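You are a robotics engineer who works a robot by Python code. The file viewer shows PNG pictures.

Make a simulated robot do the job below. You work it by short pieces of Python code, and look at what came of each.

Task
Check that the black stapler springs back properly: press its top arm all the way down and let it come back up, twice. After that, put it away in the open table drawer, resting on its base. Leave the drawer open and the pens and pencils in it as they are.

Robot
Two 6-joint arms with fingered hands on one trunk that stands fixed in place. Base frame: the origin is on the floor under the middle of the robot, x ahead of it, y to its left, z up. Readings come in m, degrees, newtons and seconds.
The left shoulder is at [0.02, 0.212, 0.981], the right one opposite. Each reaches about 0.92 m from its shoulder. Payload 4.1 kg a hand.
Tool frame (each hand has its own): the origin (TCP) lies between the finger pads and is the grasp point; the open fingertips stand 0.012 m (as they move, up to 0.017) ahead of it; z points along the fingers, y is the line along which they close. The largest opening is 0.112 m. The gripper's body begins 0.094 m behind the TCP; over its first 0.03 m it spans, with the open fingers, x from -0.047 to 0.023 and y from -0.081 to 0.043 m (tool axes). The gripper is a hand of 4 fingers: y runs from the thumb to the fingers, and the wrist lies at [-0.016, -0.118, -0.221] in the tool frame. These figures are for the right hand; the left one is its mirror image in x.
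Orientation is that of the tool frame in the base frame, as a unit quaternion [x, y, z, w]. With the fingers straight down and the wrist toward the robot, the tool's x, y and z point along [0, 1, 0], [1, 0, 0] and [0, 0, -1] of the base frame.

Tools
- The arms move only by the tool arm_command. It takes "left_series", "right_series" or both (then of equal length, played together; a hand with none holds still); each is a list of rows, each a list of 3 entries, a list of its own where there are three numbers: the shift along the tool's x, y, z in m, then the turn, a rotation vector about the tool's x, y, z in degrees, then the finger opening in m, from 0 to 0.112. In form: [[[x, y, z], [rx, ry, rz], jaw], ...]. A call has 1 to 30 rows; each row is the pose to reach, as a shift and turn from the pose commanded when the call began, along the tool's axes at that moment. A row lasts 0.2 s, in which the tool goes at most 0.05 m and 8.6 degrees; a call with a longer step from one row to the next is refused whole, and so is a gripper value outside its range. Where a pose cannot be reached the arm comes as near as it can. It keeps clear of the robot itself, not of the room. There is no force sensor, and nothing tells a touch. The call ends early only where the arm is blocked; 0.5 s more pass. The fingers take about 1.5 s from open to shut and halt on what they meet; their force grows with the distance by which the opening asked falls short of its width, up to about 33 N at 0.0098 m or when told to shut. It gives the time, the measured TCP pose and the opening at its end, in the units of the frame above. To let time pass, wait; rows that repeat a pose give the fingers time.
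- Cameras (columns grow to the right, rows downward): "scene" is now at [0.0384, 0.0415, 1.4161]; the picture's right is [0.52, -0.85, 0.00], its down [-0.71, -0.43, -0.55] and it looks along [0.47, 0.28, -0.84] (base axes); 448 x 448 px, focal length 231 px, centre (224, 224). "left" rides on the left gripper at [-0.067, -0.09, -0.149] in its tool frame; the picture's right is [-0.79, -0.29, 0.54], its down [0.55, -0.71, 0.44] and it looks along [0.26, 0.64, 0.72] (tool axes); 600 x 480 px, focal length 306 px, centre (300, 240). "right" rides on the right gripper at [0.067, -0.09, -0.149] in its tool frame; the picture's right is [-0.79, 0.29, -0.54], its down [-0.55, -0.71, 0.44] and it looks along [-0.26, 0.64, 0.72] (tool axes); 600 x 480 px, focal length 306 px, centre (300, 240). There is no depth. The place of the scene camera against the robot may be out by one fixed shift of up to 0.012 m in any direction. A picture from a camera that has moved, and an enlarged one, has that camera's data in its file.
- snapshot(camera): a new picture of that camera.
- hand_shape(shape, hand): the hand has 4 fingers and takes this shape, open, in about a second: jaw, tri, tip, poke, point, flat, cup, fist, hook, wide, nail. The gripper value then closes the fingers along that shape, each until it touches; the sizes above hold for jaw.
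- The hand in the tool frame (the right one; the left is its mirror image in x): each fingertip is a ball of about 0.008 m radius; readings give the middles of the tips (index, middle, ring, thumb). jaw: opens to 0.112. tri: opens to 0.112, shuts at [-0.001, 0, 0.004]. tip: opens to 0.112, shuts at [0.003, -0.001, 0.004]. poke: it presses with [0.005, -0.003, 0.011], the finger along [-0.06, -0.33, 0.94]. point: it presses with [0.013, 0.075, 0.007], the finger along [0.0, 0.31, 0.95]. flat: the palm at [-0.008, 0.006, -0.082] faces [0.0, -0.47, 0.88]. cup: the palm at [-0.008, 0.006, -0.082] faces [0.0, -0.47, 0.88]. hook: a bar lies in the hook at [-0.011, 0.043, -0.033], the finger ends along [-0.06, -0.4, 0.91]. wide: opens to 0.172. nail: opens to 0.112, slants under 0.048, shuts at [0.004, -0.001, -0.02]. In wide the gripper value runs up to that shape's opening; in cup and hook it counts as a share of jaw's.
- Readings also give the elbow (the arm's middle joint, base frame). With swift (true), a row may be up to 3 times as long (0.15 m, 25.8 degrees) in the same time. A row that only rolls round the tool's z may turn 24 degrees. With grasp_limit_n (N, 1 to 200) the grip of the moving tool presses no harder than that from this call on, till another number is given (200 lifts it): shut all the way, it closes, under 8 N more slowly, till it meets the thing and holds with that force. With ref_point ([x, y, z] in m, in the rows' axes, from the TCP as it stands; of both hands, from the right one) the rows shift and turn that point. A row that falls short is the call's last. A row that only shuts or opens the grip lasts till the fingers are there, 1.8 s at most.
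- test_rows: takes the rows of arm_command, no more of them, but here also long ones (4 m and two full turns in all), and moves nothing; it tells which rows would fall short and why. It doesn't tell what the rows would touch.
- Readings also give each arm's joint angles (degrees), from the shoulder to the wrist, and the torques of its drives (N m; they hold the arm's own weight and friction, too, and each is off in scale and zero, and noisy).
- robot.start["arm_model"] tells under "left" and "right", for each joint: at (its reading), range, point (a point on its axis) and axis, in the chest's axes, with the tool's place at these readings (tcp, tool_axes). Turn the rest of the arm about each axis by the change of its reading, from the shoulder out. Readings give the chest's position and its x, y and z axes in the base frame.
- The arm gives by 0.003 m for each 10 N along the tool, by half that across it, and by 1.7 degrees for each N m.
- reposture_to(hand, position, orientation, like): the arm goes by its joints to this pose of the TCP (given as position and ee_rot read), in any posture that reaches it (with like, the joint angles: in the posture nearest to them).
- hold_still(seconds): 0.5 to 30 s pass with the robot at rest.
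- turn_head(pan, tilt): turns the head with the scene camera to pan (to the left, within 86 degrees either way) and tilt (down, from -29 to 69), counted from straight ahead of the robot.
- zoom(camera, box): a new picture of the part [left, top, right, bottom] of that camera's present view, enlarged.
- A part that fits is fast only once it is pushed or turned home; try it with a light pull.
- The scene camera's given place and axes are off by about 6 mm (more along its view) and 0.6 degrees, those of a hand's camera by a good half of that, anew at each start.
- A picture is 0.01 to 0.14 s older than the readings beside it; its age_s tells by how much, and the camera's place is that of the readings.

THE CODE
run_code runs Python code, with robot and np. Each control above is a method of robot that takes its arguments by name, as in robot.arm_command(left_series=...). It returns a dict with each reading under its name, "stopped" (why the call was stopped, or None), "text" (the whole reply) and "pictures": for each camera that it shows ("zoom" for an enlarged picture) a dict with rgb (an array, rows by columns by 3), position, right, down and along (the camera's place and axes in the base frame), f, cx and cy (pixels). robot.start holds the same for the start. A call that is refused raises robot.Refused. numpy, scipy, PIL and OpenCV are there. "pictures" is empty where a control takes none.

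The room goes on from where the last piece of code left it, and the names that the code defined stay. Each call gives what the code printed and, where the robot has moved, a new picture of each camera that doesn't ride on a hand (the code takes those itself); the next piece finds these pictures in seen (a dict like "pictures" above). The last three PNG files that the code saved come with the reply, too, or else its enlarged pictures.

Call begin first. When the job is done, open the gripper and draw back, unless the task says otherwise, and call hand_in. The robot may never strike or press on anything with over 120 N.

Request:
begin()

```text
The code runs in /workdir/runs/start0.
time: 0.0
left_position: [0.4608, 0.4386, 1.0218]
left_ee_rot: [0.574, 0.819, 0.0, 0.001]
left_width: 0.1118
left_shape: jaw
left_fingertips: [[-0.0118, 0.0627, 0.0035], [0.0109, 0.0636, 0.0041], [0.0342, 0.0649, 0.0004], [-0.0006, -0.0641, 0.0019]]
left_joint angles: [10.1, 1.9, 0.0, 115.4, -49.1, 28.5, 40.3]
left_joint torques: [-5.28, -12.98, -0.53, -6.69, -1.31, -0.75, 0.06]
left_elbow: [0.0694, 0.3434, 1.3277]
right_position: [0.5436, 0.0003, 1.0467]
right_ee_rot: [0.574, 0.819, 0.0, 0.001]
right_width: 0.1117
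right_shape: jaw
right_fingertips: [[0.0119, 0.0632, 0.0043], [-0.0101, 0.0648, 0.0045], [-0.0346, 0.0643, -0.0007], [0.0006, -0.0641, 0.0026]]
right_joint angles: [-35.9, 27.9, 0.0, 96.8, -42.1, 36.4, 40.2]
right_joint torques: [-3.34, -15.24, 0.33, -4.84, -0.99, -0.94, 0.05]
right_elbow: [0.1882, -0.2031, 1.3153]
chest position: [0.0002, -0.0013, 0.9814]
chest axes: [[1.0, 0.0, 0.0], [0.0, 1.0, 0.0], [0.0, 0.0, 1.0]]
head pan, tilt: [31.3, 56.7]
at 0 s; pictures: scene
```

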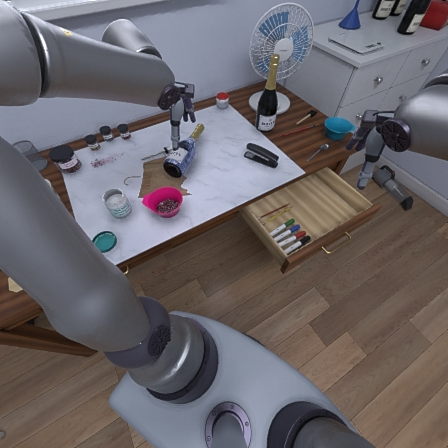

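```python
import numpy as np, json
from PIL import Image
print(robot.start.keys())
print(robot.start['arm_model'])
print({k:v for k,v in robot.start['pictures']['scene'].items() if k!='rgb'})
z=robot.zoom(camera='scene', box=[215,110,395,290])
print(z['text'])
Image.fromarray(z['pictures']['zoom']['rgb']).save('z1.png')
for c in ['left','right']:
    s=robot.snapshot(camera=c)
    Image.fromarray(s['pictures'][c]['rgb']).save(c+'.png')
    print({k:v for k,v in s['pictures'][c].items() if k!='rgb'})
```

```text
dict_keys(['stopped', 'text', 'time', 'left_position', 'left_ee_rot', 'left_width', 'left_shape', 'left_fingertips', 'left_joint angles', 'left_joint torques', 'left_elbow', 'right_position', 'right_ee_rot', 'right_width', 'right_shape', 'right_fingertips', 'right_joint angles', 'right_joint torques', 'right_elbow', 'chest position', 'chest axes', 'head pan, tilt', 'pictures', 'arm_model'])
{'left': {'at': [10.06, 1.88, 0.0, 115.37, -49.09, 28.47, 40.33], 'range': [[-129.0, 129.0], [-84.0, 118.0], [0.0, 0.0], [2.0, 147.0], [-164.0, 164.0], [-115.0, 115.0], [-172.0, 172.0]], 'point': [[0.02, 0.1566, -0.1514], [0.02, 0.2119, 0.0], [0.0236, 0.2508, 0.1046], [0.0678, 0.347, 0.3454], [0.1628, 0.3598, 0.3314], [0.3441, 0.4136, 0.2634], [0.3837, 0.4279, 0.2075]], 'axis': [[0.0, 0.3429, 0.9394], [-0.1747, 0.9249, -0.3376], [0.0, 0.0, 0.0], [-0.1747, 0.9249, -0.3376], [-0.8754, 0.0111, 0.4834], [0.2263, 0.8929, 0.3894], [-0.5658, -0.2049, 0.7987]], 'slides': [False, False, False, False, False, False, False], 'tcp': [0.4608, 0.4383, 0.0421], 'tool_axes': [[-0.3406, 0.9402, -0.0001], [0.9402, 0.3406, -0.0001], [0.0, -0.0002, -1.0]]}, 'right': {'at': [-35.9, 27.94, 0.0, 96.84, -42.1, 36.36, 40.19], 'range': [[-129.0, 129.0], [-84.0, 118.0], [0.0, 0.0], [2.0, 147.0], [-164.0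, 164.0], [-115.0, 115.0], [-172.0, 172.0]], 'point': [[0.02, -0.1566, -0.1514], [0.02, -0.2119, 0.0], [0.0624, -0.2169, 0.1032], [0.1873, -0.2051, 0.3344], [0.2638, -0.1457, 0.3333], [0.4375, -0.0559, 0.2868], [0.4771, -0.0416, 0.2309]], 'axis': [[0.0, 0.3429, -0.9394], [-0.5864, 0.7609, 0.2778], [0.0, 0.0, 0.0], [-0.5864, 0.7609, 0.2778], [0.6654, 0.648, -0.3707], [-0.7448, 0.5428, -0.3881], [0.5657, 0.2051, -0.7988]], 'slides': [False, False, False, False, False, False, False], 'tcp': [0.5429, -0.0001, 0.0655], 'tool_axes': [[-0.3406, 0.9402, 0.0002], [0.9402, 0.3406, -0.0002], [-0.0002, 0.0001, -1.0]]}}
{'position': array([0.0384, 0.0415, 1.4161]), 'right': array([ 0.5192, -0.8546,  0.    ]), 'down': array([-0.7147, -0.4342, -0.5484]), 'along': array([ 0.4687,  0.2847, -0.8362]), 'f': 230.9, 'cx': 224.0, 'cy': 224.0, 'age_s': 0.043}
2.49 times; it has an f, cx and cy of its own
{'position': array([0.3995, 0.3444, 1.173 ]), 'right': array([ 0.0012, -0.8427, -0.5384]), 'down': array([-0.8562,  0.2773, -0.436 ]), 'along': array([ 0.5167,  0.4615, -0.7212]), 'f': 306.1, 'cx': 300.0, 'cy': 240.0, 'age_s': 0.034}
{'position': array([0.435 , 0.0332, 1.1952]), 'right': array([ 0.5394, -0.6465,  0.5396]), 'down': array([-0.4793, -0.7626, -0.4345]), 'along': array([ 0.6924, -0.0244, -0.7211]), 'f': 306.1, 'cx': 300.0, 'cy': 240.0, 'age_s': 0.017}
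at 0 s; pictures: z1.png, left.png, right.png
```

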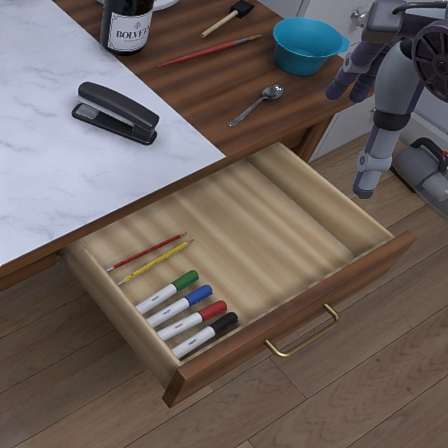

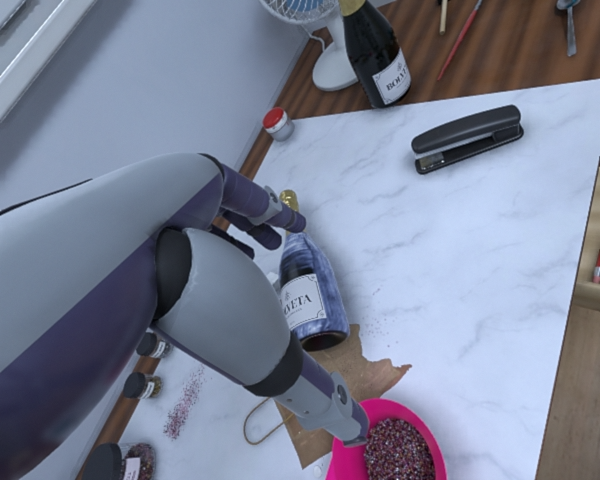

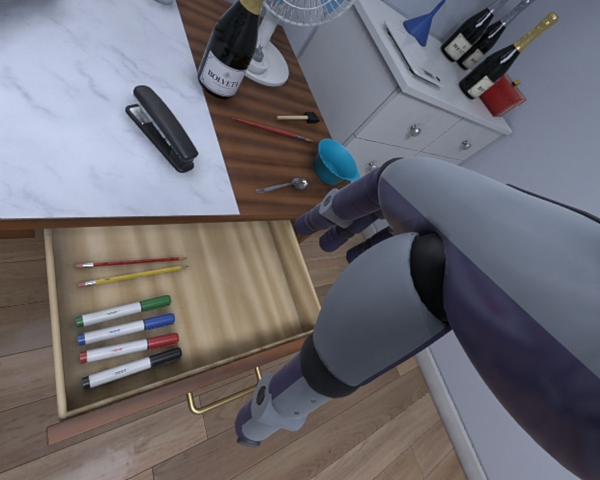

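```python
from scipy.spatial.transform import Rotation as Rot
def ray(p,u,v):
    d=np.array(p['along'])+np.array(p['right'])*(u-p['cx'])/p['f']+np.array(p['down'])*(v-p['cy'])/p['f']
    return np.array(p['position']),d/np.linalg.norm(d)
def onz(p,u,v,z):
    o,d=ray(p,u,v); return o+d*(z-o[2])/d[2]
def tri(*obs):
    A=np.zeros((3,3));b=np.zeros(3);rs=[]
    for p,u,v in obs:
        o,d=ray(p,u,v);M=np.eye(3)-np.outer(d,d);A+=M;b+=M@o;rs.append((M,o))
    x=np.linalg.solve(A,b)
    return np.round(x,4),[round(float(np.linalg.norm(M@(x-o))),4) for M,o in rs]
def proj(p,x):
    d=np.array(x)-np.array(p['position'])
    a=d@np.array(p['along'])
    return p['cx']+p['f']*(d@np.array(p['right']))/a, p['cy']+p['f']*(d@np.array(p['down']))/a
def zoom(c,box,name):
    z=robot.zoom(camera=c,box=box)['pictures']['zoom']
    Image.fromarray(z['rgb']).save(name+'.png'); return z
def snap(c,name=None):
    z=robot.snapshot(camera=c)['pictures'][c]
    Image.fromarray(z['rgb']).save((name or c)+'.png'); return z
S0=robot.start['pictures']['scene']
L0=robot.snapshot(camera='left')['pictures']['left']
R0=robot.snapshot(camera='right')['pictures']['right']
zs=zoom('scene',[225,120,300,195],'zs')
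zl=zoom('left',[400,80,540,192],'zl')
zr=zoom('right',[90,70,230,182],'zr')
for z in (zs,zl,zr): print(z['rgb'].shape,{k:v for k,v in z.items() if k!='rgb'})
```

```text
(448, 448, 3) {'position': array([0.0384, 0.0415, 1.4161]), 'right': array([ 0.5192, -0.8546,  0.    ]), 'down': array([-0.7147, -0.4342, -0.5484]), 'along': array([ 0.4687,  0.2847, -0.8362]), 'f': 1379.3, 'cx': -6.0, 'cy': 621.2, 'age_s': 0.043}
(480, 600, 3) {'position': array([0.3995, 0.3444, 1.173 ]), 'right': array([ 0.0012, -0.8427, -0.5384]), 'down': array([-0.8562,  0.2773, -0.436 ]), 'along': array([ 0.5167,  0.4615, -0.7212]), 'f': 1311.7, 'cx': -428.6, 'cy': 685.7, 'age_s': 0.034}
(480, 600, 3) {'position': array([0.435 , 0.0332, 1.1952]), 'right': array([ 0.5394, -0.6465,  0.5396]), 'down': array([-0.4793, -0.7626, -0.4345]), 'along': array([ 0.6924, -0.0244, -0.7211]), 'f': 1311.7, 'cx': 900.0, 'cy': 728.6, 'age_s': 0.017}
at 0 s; pictures: zs.png, zl.png, zr.png
```

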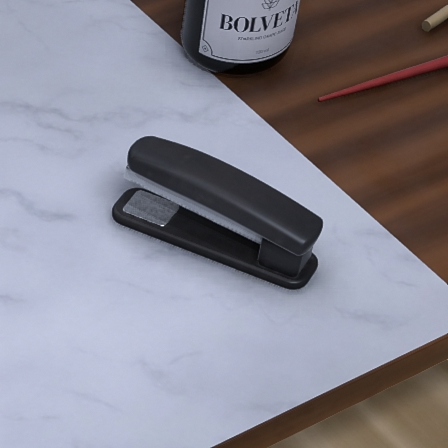

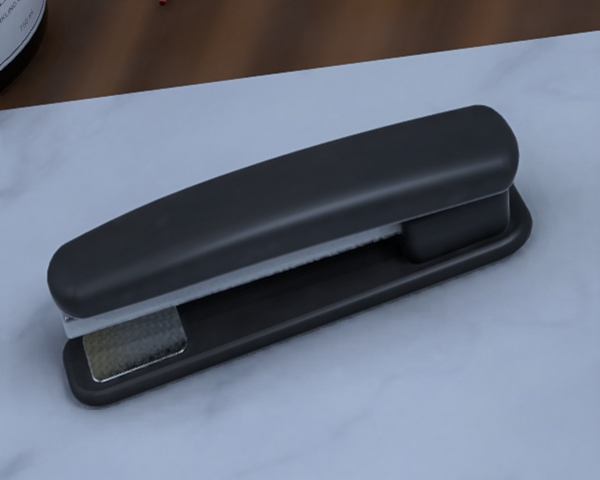

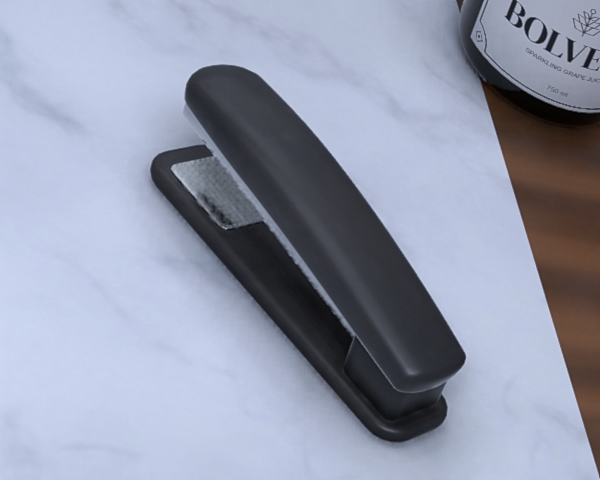

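```python
print('anvil a',tri((zs,123,210),(zl,96,381),(zr,172,167)))
print('anvil b',tri((zs,164,226),(zl,186,349),(zr,226,229)))
print('anvil a',tri((zl,96,381),(zr,172,167)))
print('anvil b',tri((zl,186,349),(zr,226,229)))
print('brush tip',tri((zs,319,99),(zl,162,2),(R0,232,119)))
print('mag front near bottom',tri((zs,124,176),(zl,68,338),(zr,183,112)))
print('hinge block near top',tri((zs,261,238),(zl,403,224),(zr,354,335)))
print('arm rear near corner',tri((zs,301,255),(zl,512,185),(zr,403,392)))
z1=z['pictures']['zoom'] if 'pictures' in z else None
z1=zoom('scene',[215,110,395,290],'z1')
zd=zoom('right',[30,190,350,446],'zd')
zt=zoom('left',[440,170,600,298],'zt')
```

```text
anvil a (array([0.7451, 0.3706, 0.7661]), [0.0056, 0.0038, 0.0035])
anvil b (array([0.7462, 0.3393, 0.7649]), [0.0061, 0.0035, 0.0038])
anvil a (array([0.744 , 0.3731, 0.7678]), [0.0022, 0.0022])
anvil b (array([0.7447, 0.342 , 0.7668]), [0.0018, 0.0018])
brush tip (array([0.9387, 0.3065, 0.7579]), [0.006, 0.0037, 0.0049])
mag front near bottom (array([0.748 , 0.3737, 0.791 ]), [0.0054, 0.0037, 0.0034])
hinge block near top (array([0.7467, 0.269 , 0.7845]), [0.006, 0.0034, 0.0044])
arm rear near corner (array([0.7458, 0.2396, 0.7846]), [0.0062, 0.003, 0.0045])
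at 0 s; pictures: z1.png, zd.png, zt.png
```

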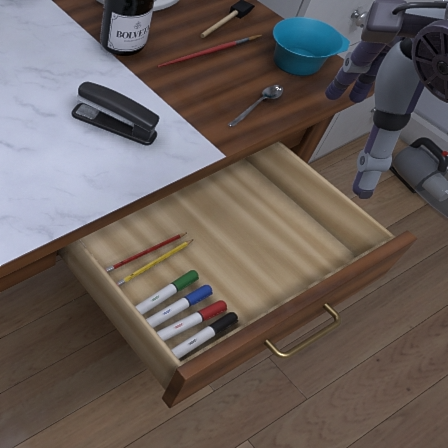

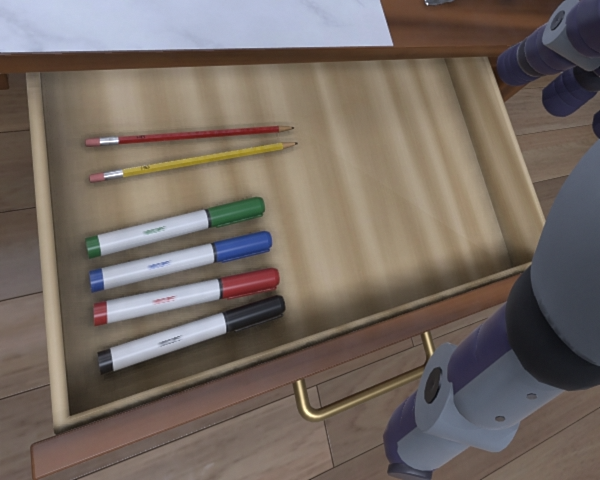

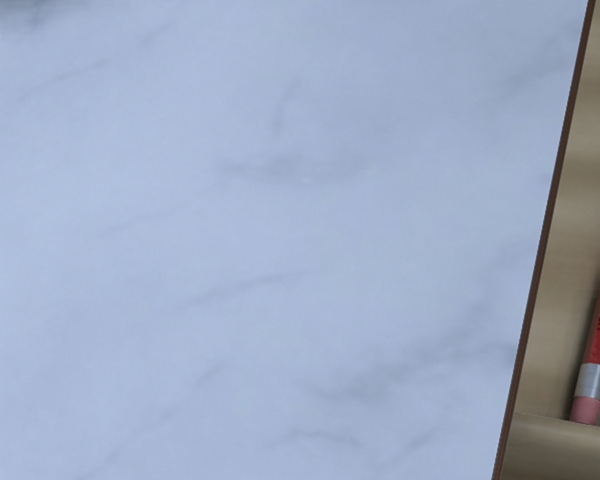

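```python
print('mat corner',tri((z1,226,157),(zd,393,46)))
print('red tip',tri((z1,187,233),(zd,294,128)))
print('yellow tip',tri((z1,194,240),(zd,298,143)))
print('black cap',tri((z1,237,316),(zd,283,303)))
print('green cap',tri((z1,197,273),(zd,263,205)))
print('front left top',tri((z1,179,371),(zd,32,444)))
print('handle l',tri((z1,267,341),(zd,298,380)))
print('handle r',tri((z1,326,305),(zd,427,332)))
for nm,(u,v) in dict(matc=(393,46),mat_l=(0,52),tab_edge_l=(0,56),tab_edge_r=(500,47)).items(): print(nm,onz(zd,u,v,0.755))
for zz in (0.70,0.72):
  for nm,(u,v) in dict(left_in_far=(41,72),left_in_near=(70,416),right_far=(487,57),right_mid=(545,220),front_r=(530,262)).items(): print(zz,nm,onz(zd,u,v,zz).round(3))
  for nm,(u,v) in dict(left_in_far=(78,243),left_in_near=(180,362),right_far=(279,143),right_near=(391,236)).items(): print(zz,'scene',nm,onz(z1,u,v,zz).round(3))
```

```text
mat corner (array([0.756 , 0.1146, 0.7857]), [0.005, 0.005])
red tip (array([0.6971, 0.1231, 0.6567]), [0.0064, 0.0064])
yellow tip (array([0.6912, 0.1083, 0.6544]), [0.007, 0.007])
black cap (array([ 0.5889, -0.0014,  0.6496]), [0.0091, 0.0091])
green cap (array([0.6256, 0.0788, 0.6603]), [0.0071, 0.0071])
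front left top (array([0.4191, 0.0394, 0.7197]), [0.0086, 0.0086])
handle l (array([ 0.5547, -0.0532,  0.6709]), [0.0076, 0.0076])
handle r (array([ 0.6646, -0.1114,  0.6644]), [0.0075, 0.0075])
matc [0.78318256 0.1258948  0.755     ]
mat_l [0.53001285 0.2603559  0.755     ]
tab_edge_l [0.52850802 0.25776466 0.755     ]
tab_edge_r [0.89694667 0.06170158 0.755     ]
0.7 left_in_far [0.554 0.262 0.7  ]
0.7 left_in_near [0.44  0.047 0.7  ]
0.7 right_far [0.926 0.065 0.7  ]
0.7 right_mid [ 0.831 -0.116  0.7  ]
0.7 front_r [ 0.779 -0.131  0.7  ]
0.7 scene left_in_far [0.55  0.251 0.7  ]
0.7 scene left_in_near [0.442 0.035 0.7  ]
0.7 scene right_far [0.932 0.051 0.7  ]
0.7 scene right_near [ 0.818 -0.164  0.7  ]
0.72 left_in_far [0.549 0.253 0.72 ]
0.72 left_in_near [0.44  0.047 0.72 ]
0.72 right_far [0.906 0.064 0.72 ]
0.72 right_mid [ 0.815 -0.11   0.72 ]
0.72 front_r [ 0.765 -0.125  0.72 ]
0.72 scene left_in_far [0.536 0.245 0.72 ]
0.72 scene left_in_near [0.431 0.035 0.72 ]
0.72 scene right_far [0.907 0.051 0.72 ]
0.72 scene right_near [ 0.796 -0.159  0.72 ]
at 0 s; pictures: none, as the robot has not moved
```

```python
from scipy.spatial.transform import Slerp
st=dict(robot.start)
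cmd={h:[np.array(st[h+'_position']),Rot.from_quat(st[h+'_ee_rot']),0.112] for h in ('left','right')}
R0d=Rot.from_matrix(np.array([[0,1,0],[1,0,0],[0,0,-1.]]).T)
def ori(yaw=0,pitch=0,roll=0):
    # yaw about base z; pitch>0 tips fingers forward; roll about forward axis
    return Rot.from_euler('z',yaw,degrees=True)*Rot.from_euler('y',-pitch,degrees=True)*Rot.from_euler('x',roll,degrees=True)*R0d
def mkrows(h,p,R,jaw,step=0.03,astep=6,n=None):
    p0,Ra,j0=cmd[h]
    d=Ra.inv().apply(np.array(p)-p0); rv=(Ra.inv()*R).as_rotvec(degrees=True)
    if n is None: n=int(max(1,np.ceil(np.linalg.norm(d)/step),np.ceil(np.linalg.norm(rv)/astep)))
    return [[(d*(i+1)/n).tolist(),(rv*(i+1)/n).tolist(),float(jaw)] for i in range(n)]
def show(r,h):
    print(h,'t',r['time'],'pos',r[h+'_position'],'w',r[h+'_width'],'stopped',r['stopped'],'q',r[h+'_joint angles'],'tau',r[h+'_joint torques'])
    e=np.array(r[h+'_position'])-cmd[h][0]
    print('   err mm',(e*1000).round(1),'rot err',(Rot.from_quat(r[h+'_ee_rot'])*cmd[h][1].inv()).as_rotvec(degrees=True).round(2))
def move(h,p=None,R=None,jaw=None,step=0.03,astep=6,n=None,quiet=False,**kw):
    global st
    p=cmd[h][0] if p is None else np.array(p,float); R=cmd[h][1] if R is None else R; jaw=cmd[h][2] if jaw is None else jaw
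    rows=mkrows(h,p,R,jaw,step,astep,n)
    assert len(rows)<=30,len(rows)
    r=robot.arm_command(**{h+'_series':rows},**kw)
    cmd[h]=[p.copy(),R,jaw]; st=r
    if not quiet: show(r,h)
    if r['stopped']:
        print('STOPPED',r['text'][:600]); cmd[h]=[np.array(r[h+'_position']),Rot.from_quat(r[h+'_ee_rot']),jaw]
    return r
def test(h,p,R):
    r=robot.test_rows(**{h+'_series':mkrows(h,p,R,cmd[h][2],0.05,8)})
    print(p,r['text'][:500])
test('left',[0.76,0.36,0.80],ori(0))
test('left',[0.76,0.31,0.775],ori(0))
test('left',[0.76,0.36,0.90],ori(0))
test('left',[0.75,0.02,0.68],ori(0))
test('left',[0.75,0.02,0.68],ori(-28))
test('left',[0.75,0.02,0.85],ori(-28))
```

```text
[0.76, 0.36, 0.8] every row is in reach
left fingertips at the last pose, as now bent (base frame): [[0.823, 0.348, 0.796], [0.824, 0.371, 0.796], [0.824, 0.394, 0.8], [0.696, 0.36, 0.798]]
[0.76, 0.31, 0.775] every row is in reach
left fingertips at the last pose, as now bent (base frame): [[0.823, 0.298, 0.771], [0.824, 0.321, 0.771], [0.824, 0.344, 0.775], [0.696, 0.31, 0.773]]
[0.76, 0.36, 0.9] every row is in reach
left fingertips at the last pose, as now bent (base frame): [[0.823, 0.348, 0.896], [0.824, 0.371, 0.896], [0.824, 0.394, 0.9], [0.696, 0.36, 0.898]]
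[0.75, 0.02, 0.68] every row is in reach
left fingertips at the last pose, as now bent (base frame): [[0.812, 0.008, 0.676], [0.813, 0.031, 0.676], [0.813, 0.054, 0.68], [0.685, 0.02, 0.678]]
[0.75, 0.02, 0.68] every row is in reach
left fingertips at the last pose, as now bent (base frame): [[0.799, -0.02, 0.676], [0.811, -0.001, 0.676], [0.822, 0.02, 0.68], [0.693, 0.05, 0.678]]
[0.75, 0.02, 0.85] left hand would fall short: row 10, 11 (row 10: the arm would meet the other arm; short by 0.012 m and 1.0 degrees; no clear posture reaches the last pose from here; it does with the tool turned by [-14.0, -4.0, 0.0] degrees about the base axes)
left fingertips at the last pose, as now bent (base frame): [[0.799, -0.021, 0.846], [0.811, -0.001, 0.846], [0.822, 0.02, 0.85], [0.693, 0.05, 0.848]]
at 0 s; pictures: scene
```

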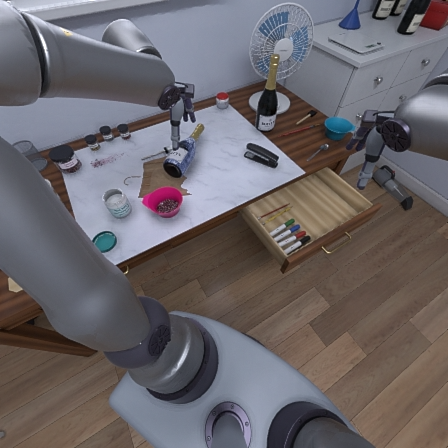

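```python
move('left',[0.66,0.32,0.96],ori(0))
L1=snap('left','L1')
print({k:v for k,v in L1.items() if k!='rgb'})
```

```text
left t 2.2 pos [0.6589, 0.3178, 0.9604] w 0.1117 stopped None q [-0.7, 33.6, 0.0, 82.4, -34.4, 29.9, 18.7] tau [-9.19, -22.84, -0.42, -6.59, -1.38, -0.95, 0.01]
   err mm [-1.1 -2.2  0.4] rot err [ 0.16  0.   -0.16]
{'position': array([0.5686, 0.2507, 1.1095]), 'right': array([-0.288 , -0.7912, -0.5395]), 'down': array([-0.7107,  0.5542, -0.4334]), 'along': array([ 0.6419,  0.2586, -0.7219]), 'f': 306.1, 'cx': 300.0, 'cy': 240.0, 'age_s': 0.028}
at 2 s; pictures: scene, L1.png
```

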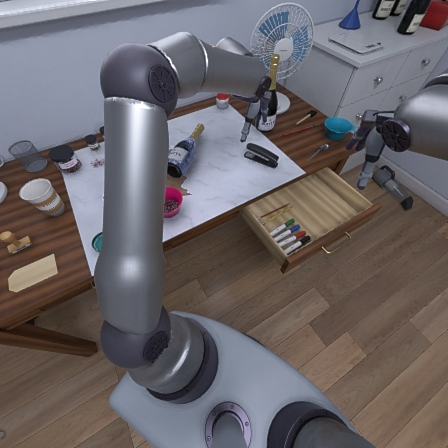

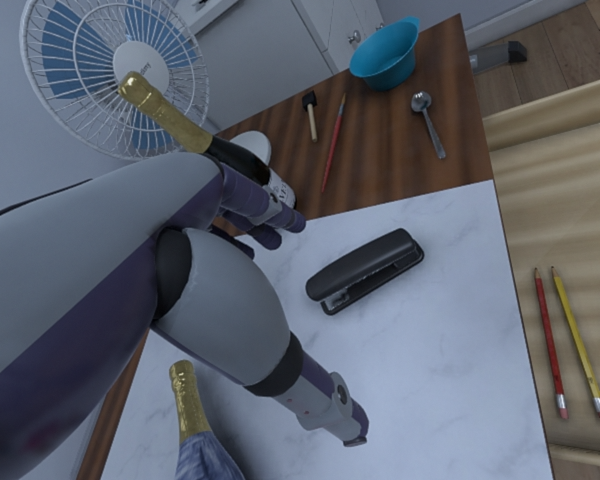

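```python
za=zoom('left',[295,210,435,322],'za')
zb=zoom('left',[440,140,600,430],'zb')
move('left',[0.80,0.31,0.93],ori(0,15))
L2=snap('left','L2')
print({k:v for k,v in L2.items() if k!='rgb'})
Image.fromarray(za['rgb']).save('za.png');Image.fromarray(zb['rgb']).save('zb.png')
```

```text
left t 3.7 pos [0.7983, 0.3092, 0.9315] w 0.1117 stopped None q [1.0, 53.3, 0.0, 56.6, -35.4, 19.8, 17.0] tau [-11.64, -27.63, -0.59, -6.9, -1.35, -1.27, 0.09]
   err mm [-1.7 -0.8  1.5] rot err [ 0.12  0.13 -0.31]
{'position': array([0.674 , 0.2426, 1.0537]), 'right': array([-0.1433, -0.7904, -0.5957]), 'down': array([-0.574 ,  0.5567, -0.6005]), 'along': array([ 0.8062,  0.2559, -0.5334]), 'f': 306.1, 'cx': 300.0, 'cy': 240.0, 'age_s': 0.017}
at 4 s; pictures: scene, L2.png, za.png, zb.png
```

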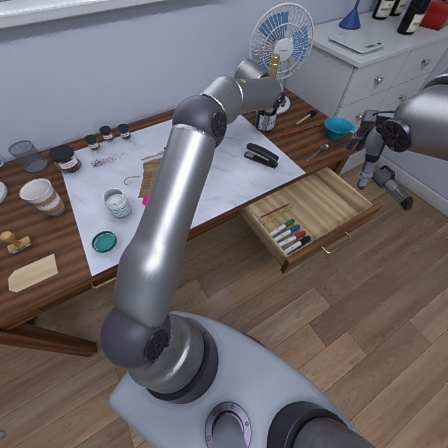

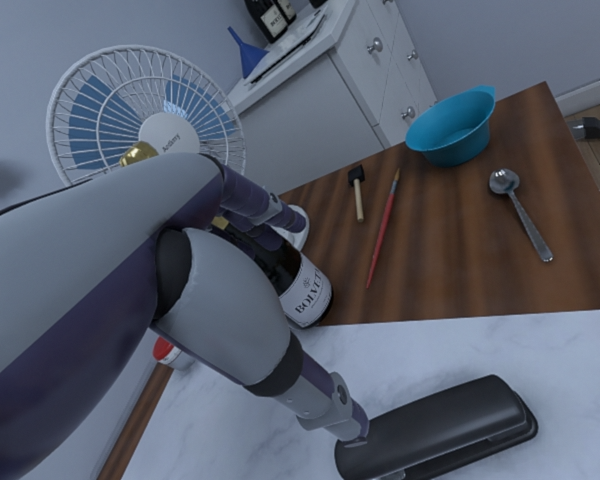

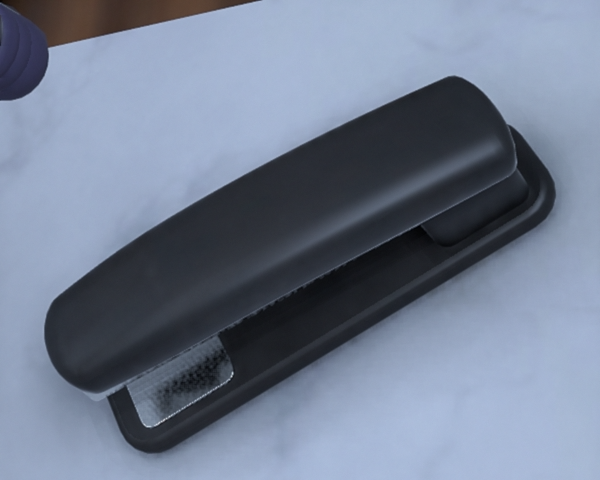

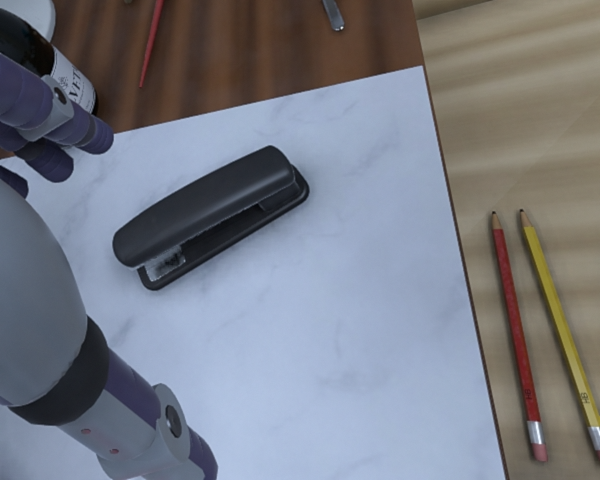

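```python
zc=zoom('left',[350,320,550,480],'zc')
print('anvil a',tri((za,148,426),(zl,96,381),(zr,172,167)))
print('anvil b',tri((za,233,376),(zl,186,349),(zr,226,229)))
print('brush tip',tri((zb,141,87),(L2,367,288),(zl,162,2),(R0,232,119)))
print('mat corner',tri((zb,423,66),(zd,393,46)))
print('red tip',tri((zb,494,211),(zd,294,128)))
print('yellow tip',tri((zb,522,209),(zd,298,143)))
print('red eraser',tri((zb,541,460),(zd,85,142)))
print('bottle top',tri((L1,131,83),(S0,275,56),(L2,138,148)))
print('bottle base?',onz(L0,391,98,0.757),onz(R0,219,87,0.757))
move('left',[0.70,0.30,0.90],ori(0,0))
L3=snap('left','L3')
```

```text
anvil a (array([0.7453, 0.3728, 0.767 ]), [0.0017, 0.0019, 0.0028])
anvil b (array([0.7455, 0.3419, 0.7663]), [0.001, 0.0015, 0.0022])
brush tip (array([0.9381, 0.3089, 0.7585]), [0.0007, 0.002, 0.0023, 0.0039])
mat corner (array([0.7834, 0.1253, 0.757 ]), [0.0014, 0.0014])
red tip (array([0.7084, 0.1316, 0.6417]), [0.0018, 0.0018])
yellow tip (array([0.7002, 0.1166, 0.6426]), [0.0013, 0.0013])
red eraser (array([0.5603, 0.2182, 0.6393]), [0.0021, 0.0021])
bottle top (array([0.9866, 0.3956, 1.0401]), [0.0037, 0.0003, 0.0034])
bottle base? [0.95962918 0.39484409 0.757     ] [0.96977359 0.39086392 0.757     ]
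left t 4.9 pos [0.7002, 0.3, 0.9006] w 0.1117 stopped None q [0.1, 43.2, 0.0, 77.4, -38.8, 25.9, 23.3] tau [-11.63, -23.98, -0.28, -6.87, -1.24, -0.85, 0.06]
   err mm [0.2 0.  0.6] rot err [0.08 0.08 0.  ]
at 5 s; pictures: scene, zc.png, L3.png
```

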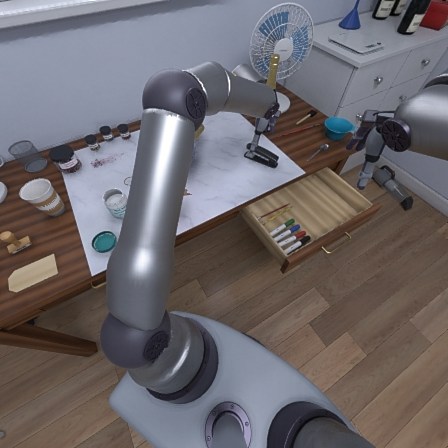

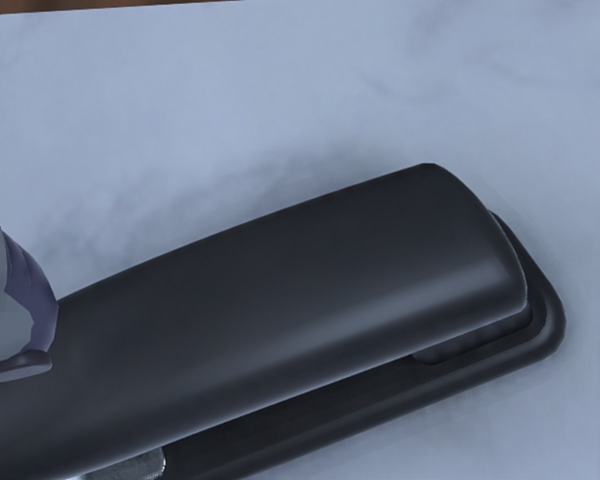

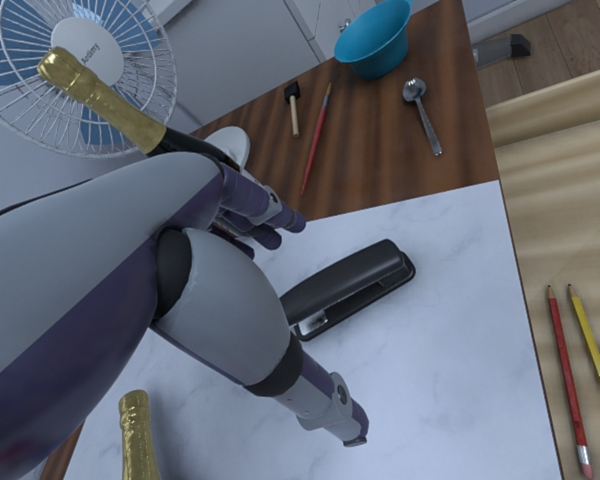

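```python
print('rear far',tri((za,455,76),(zc,428,163),(zl,482,105),(zr,465,357)))
print('rear near',tri((za,516,170),(zc,527,305),(zl,512,185),(zr,403,392)))
test('right',[0.53,0.10,0.86],ori(30,40))
test('right',[0.55,0.14,0.85],ori(30,40))
```

```text
rear far (array([0.774 , 0.2424, 0.7946]), [0.0007, 0.0025, 0.0016, 0.0034])
rear near (array([0.7453, 0.243 , 0.7855]), [0.0004, 0.0013, 0.0016, 0.0023])
[0.53, 0.1, 0.86] right hand would fall short: row 4, 5, 6 (row 4: joint 4 at its end (1 is at the shoulder); short by 0.024 m and 5.0 degrees; another posture of the arm reaches the last pose)
right fingertips at the last pose, as now bent (base frame): [[0.567, 0.136, 0.897], [0.579, 0.116, 0.897], [0.589, 0.095, 0.901], [0.488, 0.076, 0.817]]
[0.55, 0.14, 0.85] right hand would fall short: row 4, 5, 6 (row 4: joint 4 at its end (1 is at the shoulder); short by 0.02 m and 4.0 degrees; another posture of the arm reaches the last pose)
right fingertips at the last pose, as now bent (base frame): [[0.587, 0.176, 0.887], [0.599, 0.156, 0.888], [0.609, 0.135, 0.891], [0.508, 0.116, 0.807]]
at 5 s; pictures: scene
```

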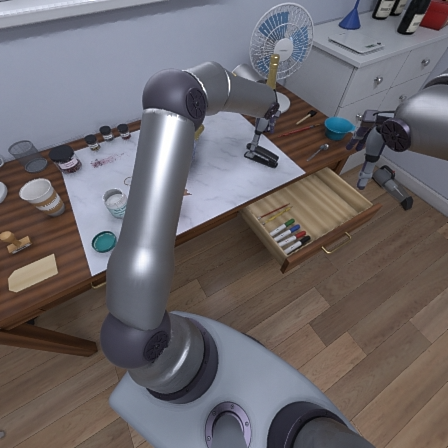

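```python
test('right',[0.58,0.14,0.84],ori(30,25))
test('right',[0.60,0.12,0.84],ori(30,30))
test('right',[0.55,0.16,0.83],ori(30,20))
test('right',[0.60,0.14,0.84],ori(35,35))
```

```text
[0.58, 0.14, 0.84] right hand would fall short: row 6 (row 6: joint 4 at its end (1 is at the shoulder); short by 0.042 m and 5.0 degrees; another posture of the arm reaches the last pose)
right fingertips at the last pose, as now bent (base frame): [[0.624, 0.179, 0.862], [0.636, 0.16, 0.863], [0.646, 0.139, 0.866], [0.529, 0.111, 0.811]]
[0.6, 0.12, 0.84] right hand would fall short: row 4, 5 (row 4: joint 4 at its end (1 is at the shoulder); short by 0.025 m and 4.0 degrees; another posture of the arm reaches the last pose)
right fingertips at the last pose, as now bent (base frame): [[0.642, 0.158, 0.867], [0.654, 0.139, 0.868], [0.664, 0.118, 0.871], [0.552, 0.093, 0.806]]
[0.55, 0.16, 0.83] every row is in reach
right fingertips at the last pose, as now bent (base frame): [[0.596, 0.2, 0.847], [0.608, 0.181, 0.848], [0.618, 0.16, 0.851], [0.498, 0.13, 0.806]]
[0.6, 0.14, 0.84] right hand would fall short: row 4, 5, 6 (row 4: joint 4 at its end (1 is at the shoulder); short by 0.022 m and 4.0 degrees; another posture of the arm reaches the last pose)
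right fingertips at the last pose, as now bent (base frame): [[0.636, 0.18, 0.872], [0.65, 0.162, 0.873], [0.662, 0.142, 0.876], [0.557, 0.11, 0.801]]
at 5 s; pictures: scene
```

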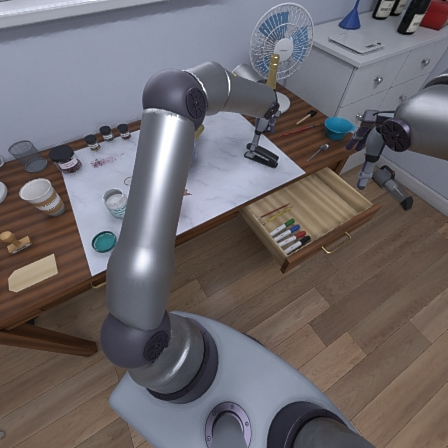

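```python
move('right',[0.55,0.16,0.83],ori(30,20),step=0.025,astep=4)
r=robot.hand_shape(shape='poke',hand='left'); print(r['text'])
R1=snap('right','R1')
print({k:v for k,v in R1.items() if k!='rgb'})
u,v=proj(R1,[0.76,0.31,0.80]); print(u,v)
zr1=zoom('right',[int(u-80),int(v-64),int(u+80),int(v+64)],'zr1')
L4=snap('left','L4')
```

```text
right t 7.6 pos [0.5502, 0.1598, 0.8319] w 0.1118 stopped None q [-26.8, 55.1, 0.0, 109.6, -164.0, 34.1, 150.7] tau [-4.57, -21.65, 0.57, -2.88, 0.01, 0.95, 0.0]
   err mm [ 0.2 -0.2  1.9] rot err [-0.44 -0.08 -0.55]
time: 9.2
left_position: [0.7004, 0.2999, 0.9007]
left_ee_rot: [0.707, 0.707, 0.0, -0.001]
left_width: 0.0
left_shape: poke
left_fingertips: [[-0.0074, 0.0069, 0.005], [0.01, -0.0108, -0.0268], [0.0277, -0.0198, -0.0404], [-0.0105, 0.001, -0.042]]
left_joint angles: [0.1, 43.3, 0.0, 77.1, -38.5, 26.1, 23.0]
left_joint torques: [-10.66, -24.65, -0.38, -6.47, -1.2, -0.76, 0.02]
left_elbow: [0.3051, 0.2988, 1.2123]
right_position: [0.5501, 0.1598, 0.8322]
right_ee_rot: [0.496, 0.851, 0.147, 0.09]
right_width: 0.1118
right_shape: jaw
right_fingertips: [[0.0119, 0.0632, 0.0043], [-0.0101, 0.0648, 0.0045], [-0.0346, 0.0643, -0.0007], [0.0006, -0.0641, 0.0026]]
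right_joint angles: [-26.8, 55.0, 0.0, 109.6, -164.0, 34.1, 150.7]
right_joint torques: [-4.17, -21.17, 0.13, -3.46, -0.04, 1.1, 0.06]
right_elbow: [0.3128, -0.1368, 1.2011]
chest position: [0.0002, -0.0013, 0.9814]
chest axes: [[1.0, 0.0, 0.0], [0.0, 1.0, 0.0], [0.0, 0.0, 1.0]]
head pan, tilt: [31.3, 56.7]
{'position': array([0.4001, 0.1529, 0.941 ]), 'right': array([ 0.4651, -0.6438,  0.6077]), 'down': array([-0.1814, -0.7412, -0.6463]), 'along': array([ 0.8664,  0.1903, -0.4615]), 'f': 306.1, 'cx': 300.0, 'cy': 240.0, 'age_s': 0.035}
285.3737871227747 171.8247104250331
at 9 s; pictures: scene, R1.png, zr1.png, L4.png
```

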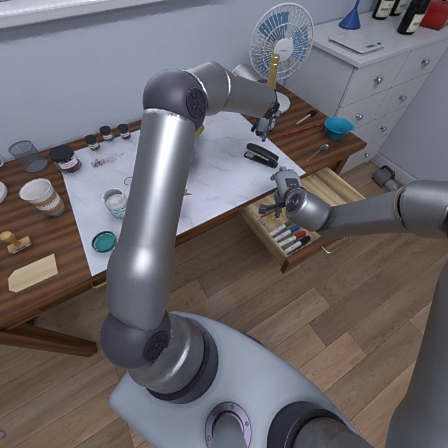

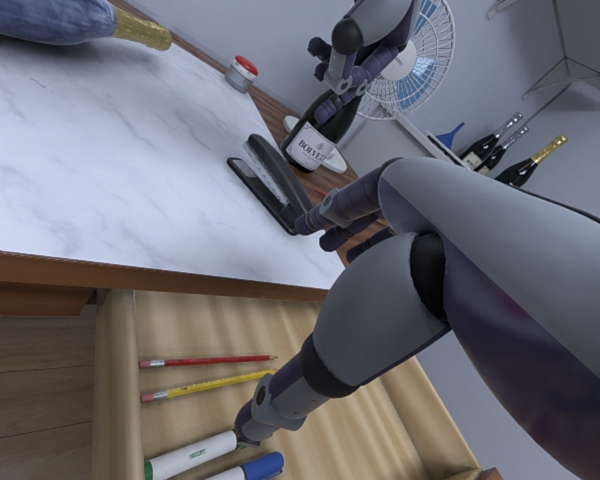

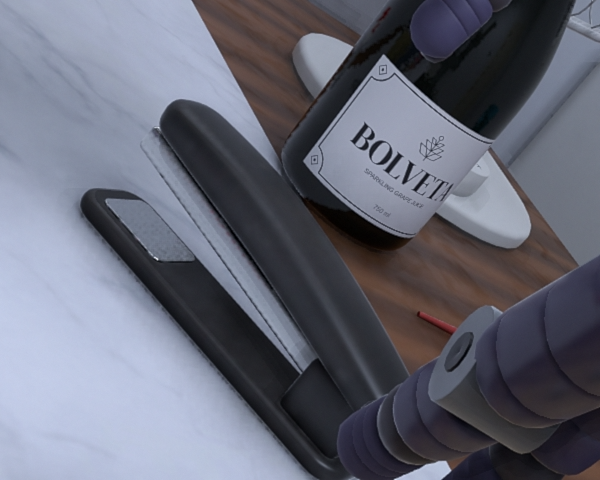

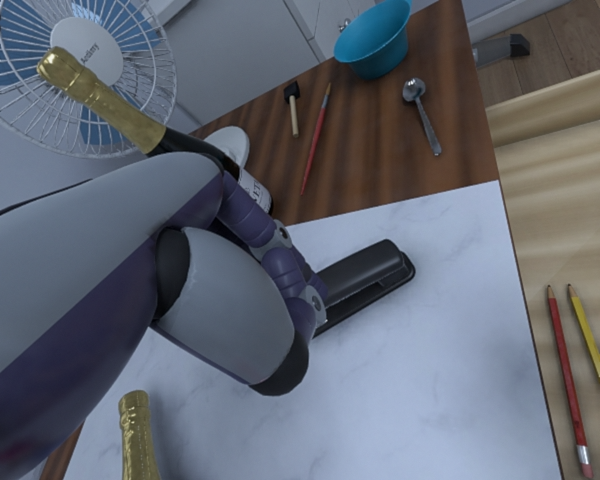

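```python
print('anvil a',tri((za,148,426),(zl,96,381),(zr,172,167),(zr1,105,201)))
print('anvil b',tri((za,233,376),(zl,186,349),(zr,226,229),(zr1,157,260)))
print('anvil far front',onz(zr1,136,199,0.7665),onz(zr,212,157,0.7665))
print('anvil far rear',onz(zr1,194,260,0.7665))
print('mag front near bottom',tri((zl,68,338),(zr,183,112),(zr1,140,144),(za,95,401)))
import cv2
def overlay(p,segs,name):
    im=p['rgb'].copy()
    for pts,col in segs:
        uv=np.array([proj(p,x) for x in pts])
        cv2.polylines(im,[np.round(uv*16).astype(np.int32)],False,col,1,cv2.LINE_AA,4)
    if name: Image.fromarray(im).save(name+'.png')
    return im
xc=0.7595
def rect(x0,x1,y0,y1,z): return [[x0,y0,z],[x1,y0,z],[x1,y1,z],[x0,y1,z],[x0,y0,z]]
segs=[(rect(xc-.021,xc+.021,0.232,0.383,0.761),(255,0,0))]
for y,zt in [(0.36,0.812),(0.31,0.807),(0.26,0.798)]:
    segs.append(([[xc-.018,y,zt-0.014],[xc-.018,y,zt-0.004],[xc-.012,y,zt],[xc+.012,y,zt],[xc+.018,y,zt-0.004],[xc+.018,y,zt-0.014]],(0,255,0)))
ims=[overlay(p,segs,None) for p in (zl,zr,za,zr1)]
Image.fromarray(np.vstack([np.hstack(ims[:2]),np.hstack(ims[2:])])).save('ov.png')
```

```text
anvil a (array([0.7482, 0.3752, 0.7612]), [0.002, 0.0036, 0.0027, 0.0031])
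anvil b (array([0.748 , 0.3437, 0.7611]), [0.0013, 0.0032, 0.002, 0.0028])
anvil far front [0.75166308 0.36925514 0.7665    ] [0.76034294 0.37362792 0.7665    ]
anvil far rear [0.75442242 0.33694959 0.7665    ]
mag front near bottom (array([0.7513, 0.3785, 0.7856]), [0.0034, 0.0026, 0.0028, 0.0016])
at 9 s; pictures: ov.png
```

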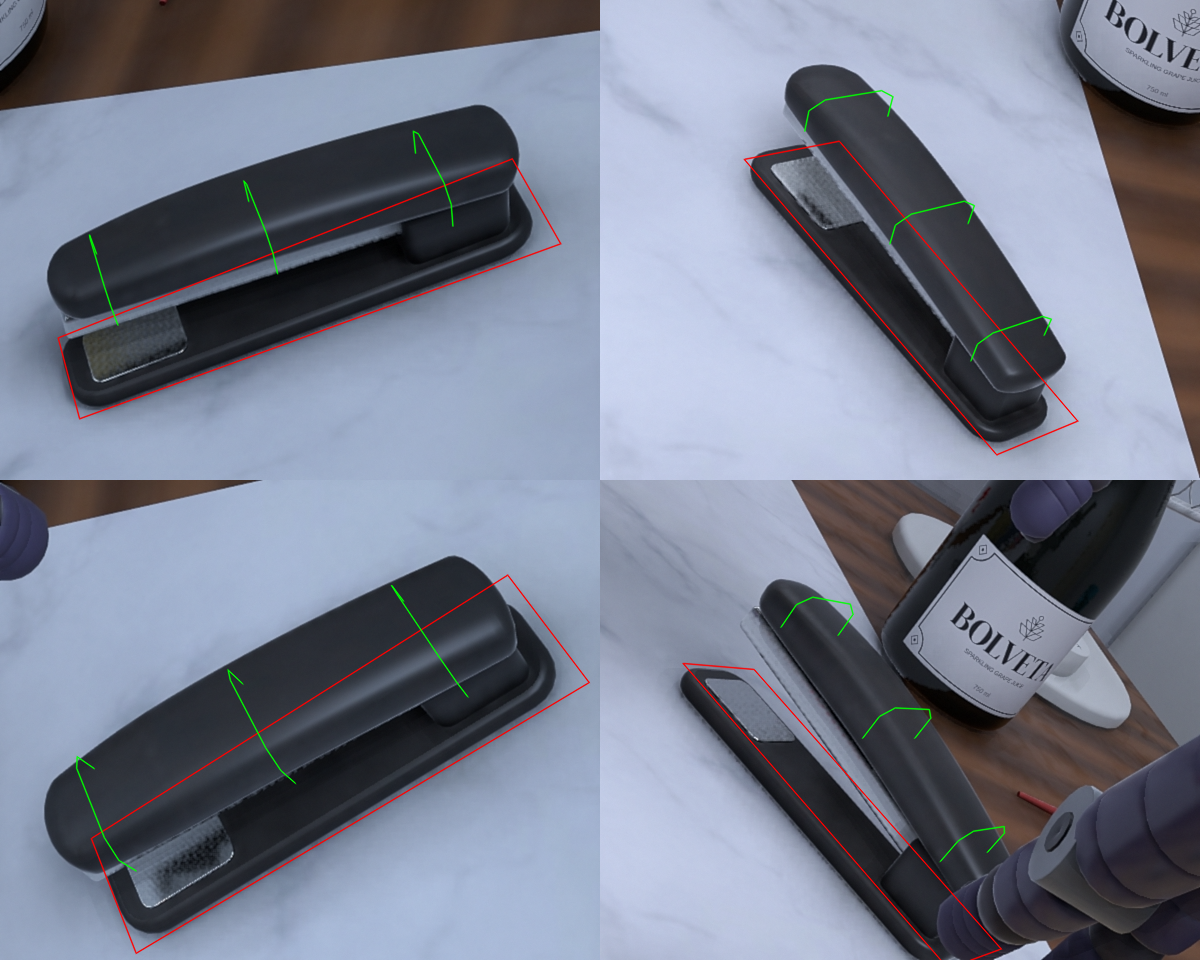

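```python
test('left',[0.72,0.40,0.88],ori(45,5))
test('left',[0.74,0.42,0.88],ori(45,10))
```

```text
[0.72, 0.4, 0.88] every row is in reach
left fingertips at the last pose, as now bent (base frame): [[0.73, 0.4, 0.876], [0.703, 0.398, 0.905], [0.685, 0.403, 0.919], [0.726, 0.39, 0.922]]
[0.74, 0.42, 0.88] every row is in reach
left fingertips at the last pose, as now bent (base frame): [[0.75, 0.42, 0.877], [0.721, 0.417, 0.904], [0.703, 0.421, 0.916], [0.743, 0.407, 0.922]]
at 9 s; pictures: scene
```

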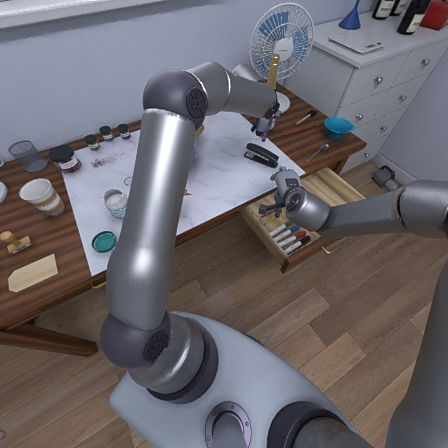

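```python
move('left',[0.75,0.39,0.89],ori(45,5),astep=5)
robot.hold_still(seconds=0.5)
L5=snap('left','L5')
print(L5['position'])
u,v=proj(L5,[0.76,0.31,0.785]); print(u,v)
```

```text
left t 11.7 pos [0.749, 0.39, 0.891] w 0.0 stopped None q [2.0, 55.8, 0.0, 59.5, -68.2, 47.4, 79.0] tau [-12.99, -27.18, -0.4, -6.19, -1.74, -0.34, 0.08]
   err mm [-1.  0.  1.] rot err [-0.    0.08  0.04]
[0.7242 0.2687 1.0318]
486.16272269394744 371.766223397564
at 12 s; pictures: scene, L5.png
```

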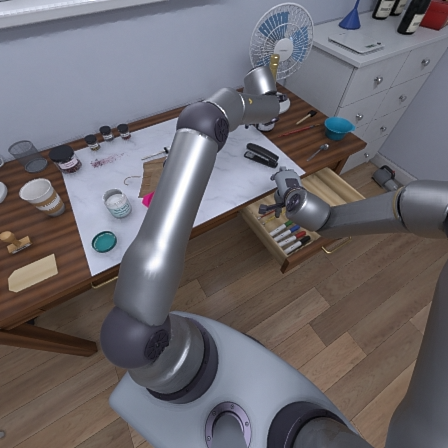

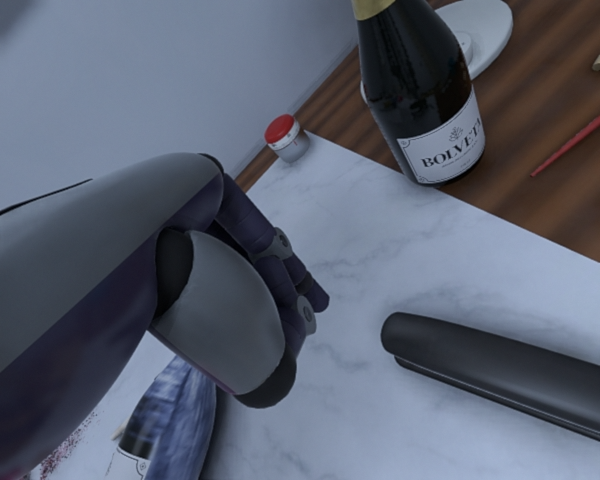

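```python
ze=zoom('left',[360,260,600,452],'ze')
R2=robot.snapshot(camera='right')['pictures']['right']
def tipw(r,h,i=0): return np.array(r[h+'_position'])+Rot.from_quat(r[h+'_ee_rot']).apply(r[h+'_fingertips'][i])
r=robot.hold_still(seconds=0.5)
t=tipw(r,'left'); print(t,proj(L5,t),proj(R2,t))
def circ(p,c,rad):
    a=np.array(c)-p['position'];a/=np.linalg.norm(a)
    e1=np.cross(a,[0,0,1.]);e1/=np.linalg.norm(e1);e2=np.cross(a,e1)
    return [np.array(c)+rad*(np.cos(k)*e1+np.sin(k)*e2) for k in np.linspace(0,2*np.pi,40)]
u,v=proj(R2,t)
zf=zoom('right',[int(u-50),int(v-40),int(u+50),int(v+40)],'zf')
u,v=proj(L5,t)
zg=zoom('left',[int(u-50),int(v-40),int(u+50),int(v+40)],'zg')
a=overlay(zf,[(circ(zf,t,0.008),(255,0,0))],None);b=overlay(zg,[(circ(zg,t,0.008),(255,0,0))],None)
Image.fromarray(np.hstack([a,b])).save('tips.png')
overlay(ze,segs,'ze_ov')
Image.fromarray(ze['rgb']).save('ze.png')
```

```text
[0.75373766 0.38509615 0.88666161] (np.float64(314.56868288905684), np.float64(300.5145892426877)) (np.float64(285.2560882489286), np.float64(76.06591295529844))
at 13 s; pictures: scene, tips.png, ze_ov.png, ze.png
```

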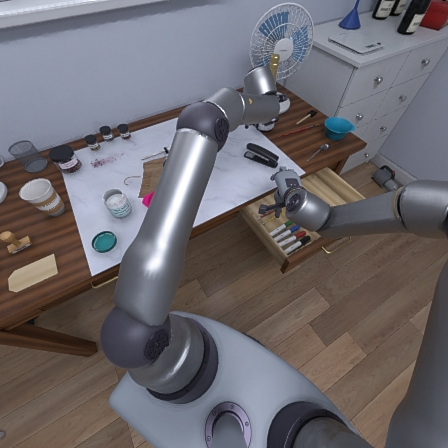

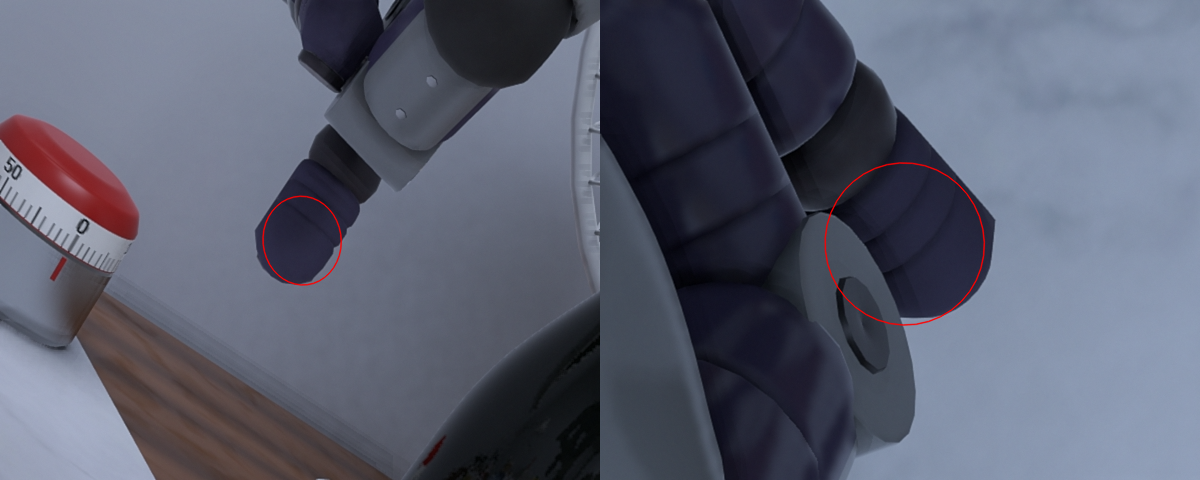

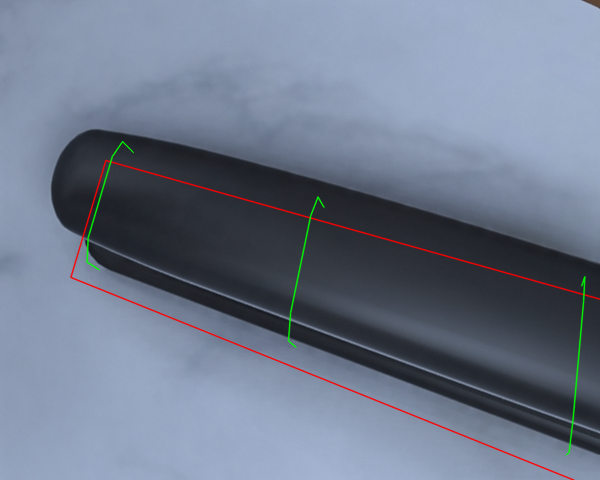

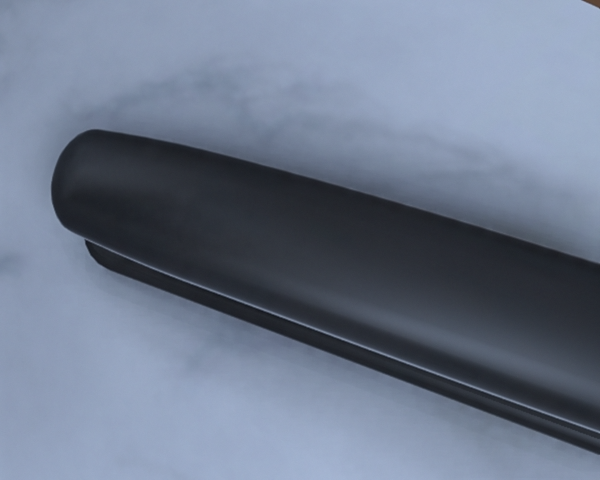

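```python
TIP=np.array([-0.0074,0.0069,0.005])
Rp=ori(10,16)
def tcp_for(tip,R=Rp): return np.array(tip)-R.apply(TIP)
test('left',tcp_for([0.764,0.355,0.84]),Rp)
test('left',tcp_for([0.764,0.36,0.775]),Rp)
r=move('left',tcp_for([0.764,0.355,0.86]),Rp,jaw=0.0,astep=5)
r=move('left',tcp_for([0.764,0.355,0.835]),Rp,jaw=0.0,step=0.01)
r=robot.hold_still(seconds=0.5); show(r,'left')
print(tipw(r,'left'),r['left_fingertips'])
def side(name):
    return zoom('right',[195,105,320,205],name)
s0=side('s0')
L6=snap('left','L6')
```

```text
[0.75482581 0.3608965  0.84290441] every row is in reach
left fingertips at the last pose, as now bent (base frame): [[0.757, 0.355, 0.839], [0.729, 0.367, 0.872], [0.718, 0.382, 0.881], [0.741, 0.351, 0.886]]
[0.75482581 0.3658965  0.77790441] every row is in reach
left fingertips at the last pose, as now bent (base frame): [[0.757, 0.36, 0.774], [0.729, 0.372, 0.807], [0.718, 0.387, 0.816], [0.741, 0.356, 0.821]]
left t 14.7 pos [0.753, 0.36, 0.8639] w 0.0 stopped None q [15.2, 47.8, 0.0, 81.5, -137.3, 10.3, 118.4] tau [-9.85, -25.88, -0.77, -6.62, 0.25, 0.44, 0.03]
   err mm [-1.8 -0.9  1. ] rot err [ 0.16  0.26 -0.22]
left t 15.6 pos [0.7539, 0.361, 0.8385] w 0.0 stopped None q [16.7, 50.2, 0.0, 80.1, -146.9, 10.3, 127.3] tau [-10.9, -27.58, -0.14, -6.34, 0.33, 0.64, 0.07]
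   err mm [-0.9  0.1  0.6] rot err [ 0.07  0.33 -0.23]
left t 16.1 pos [0.7537, 0.3609, 0.8389] w 0.0 stopped None q [16.7, 50.2, 0.0, 80.1, -147.0, 10.2, 127.4] tau [-11.16, -27.49, -0.51, -5.83, 0.38, 0.59, 0.03]
   err mm [-1.1  0.   1. ] rot err [ 0.07  0.33 -0.23]
[0.7557911  0.35447112 0.83469088] [[-0.0067, -0.0002, 0.0043], [0.0114, -0.0156, -0.0338], [0.0272, -0.021, -0.0449], [-0.0072, -0.0028, -0.0448]]
at 16 s; pictures: scene, s0.png, L6.png
```

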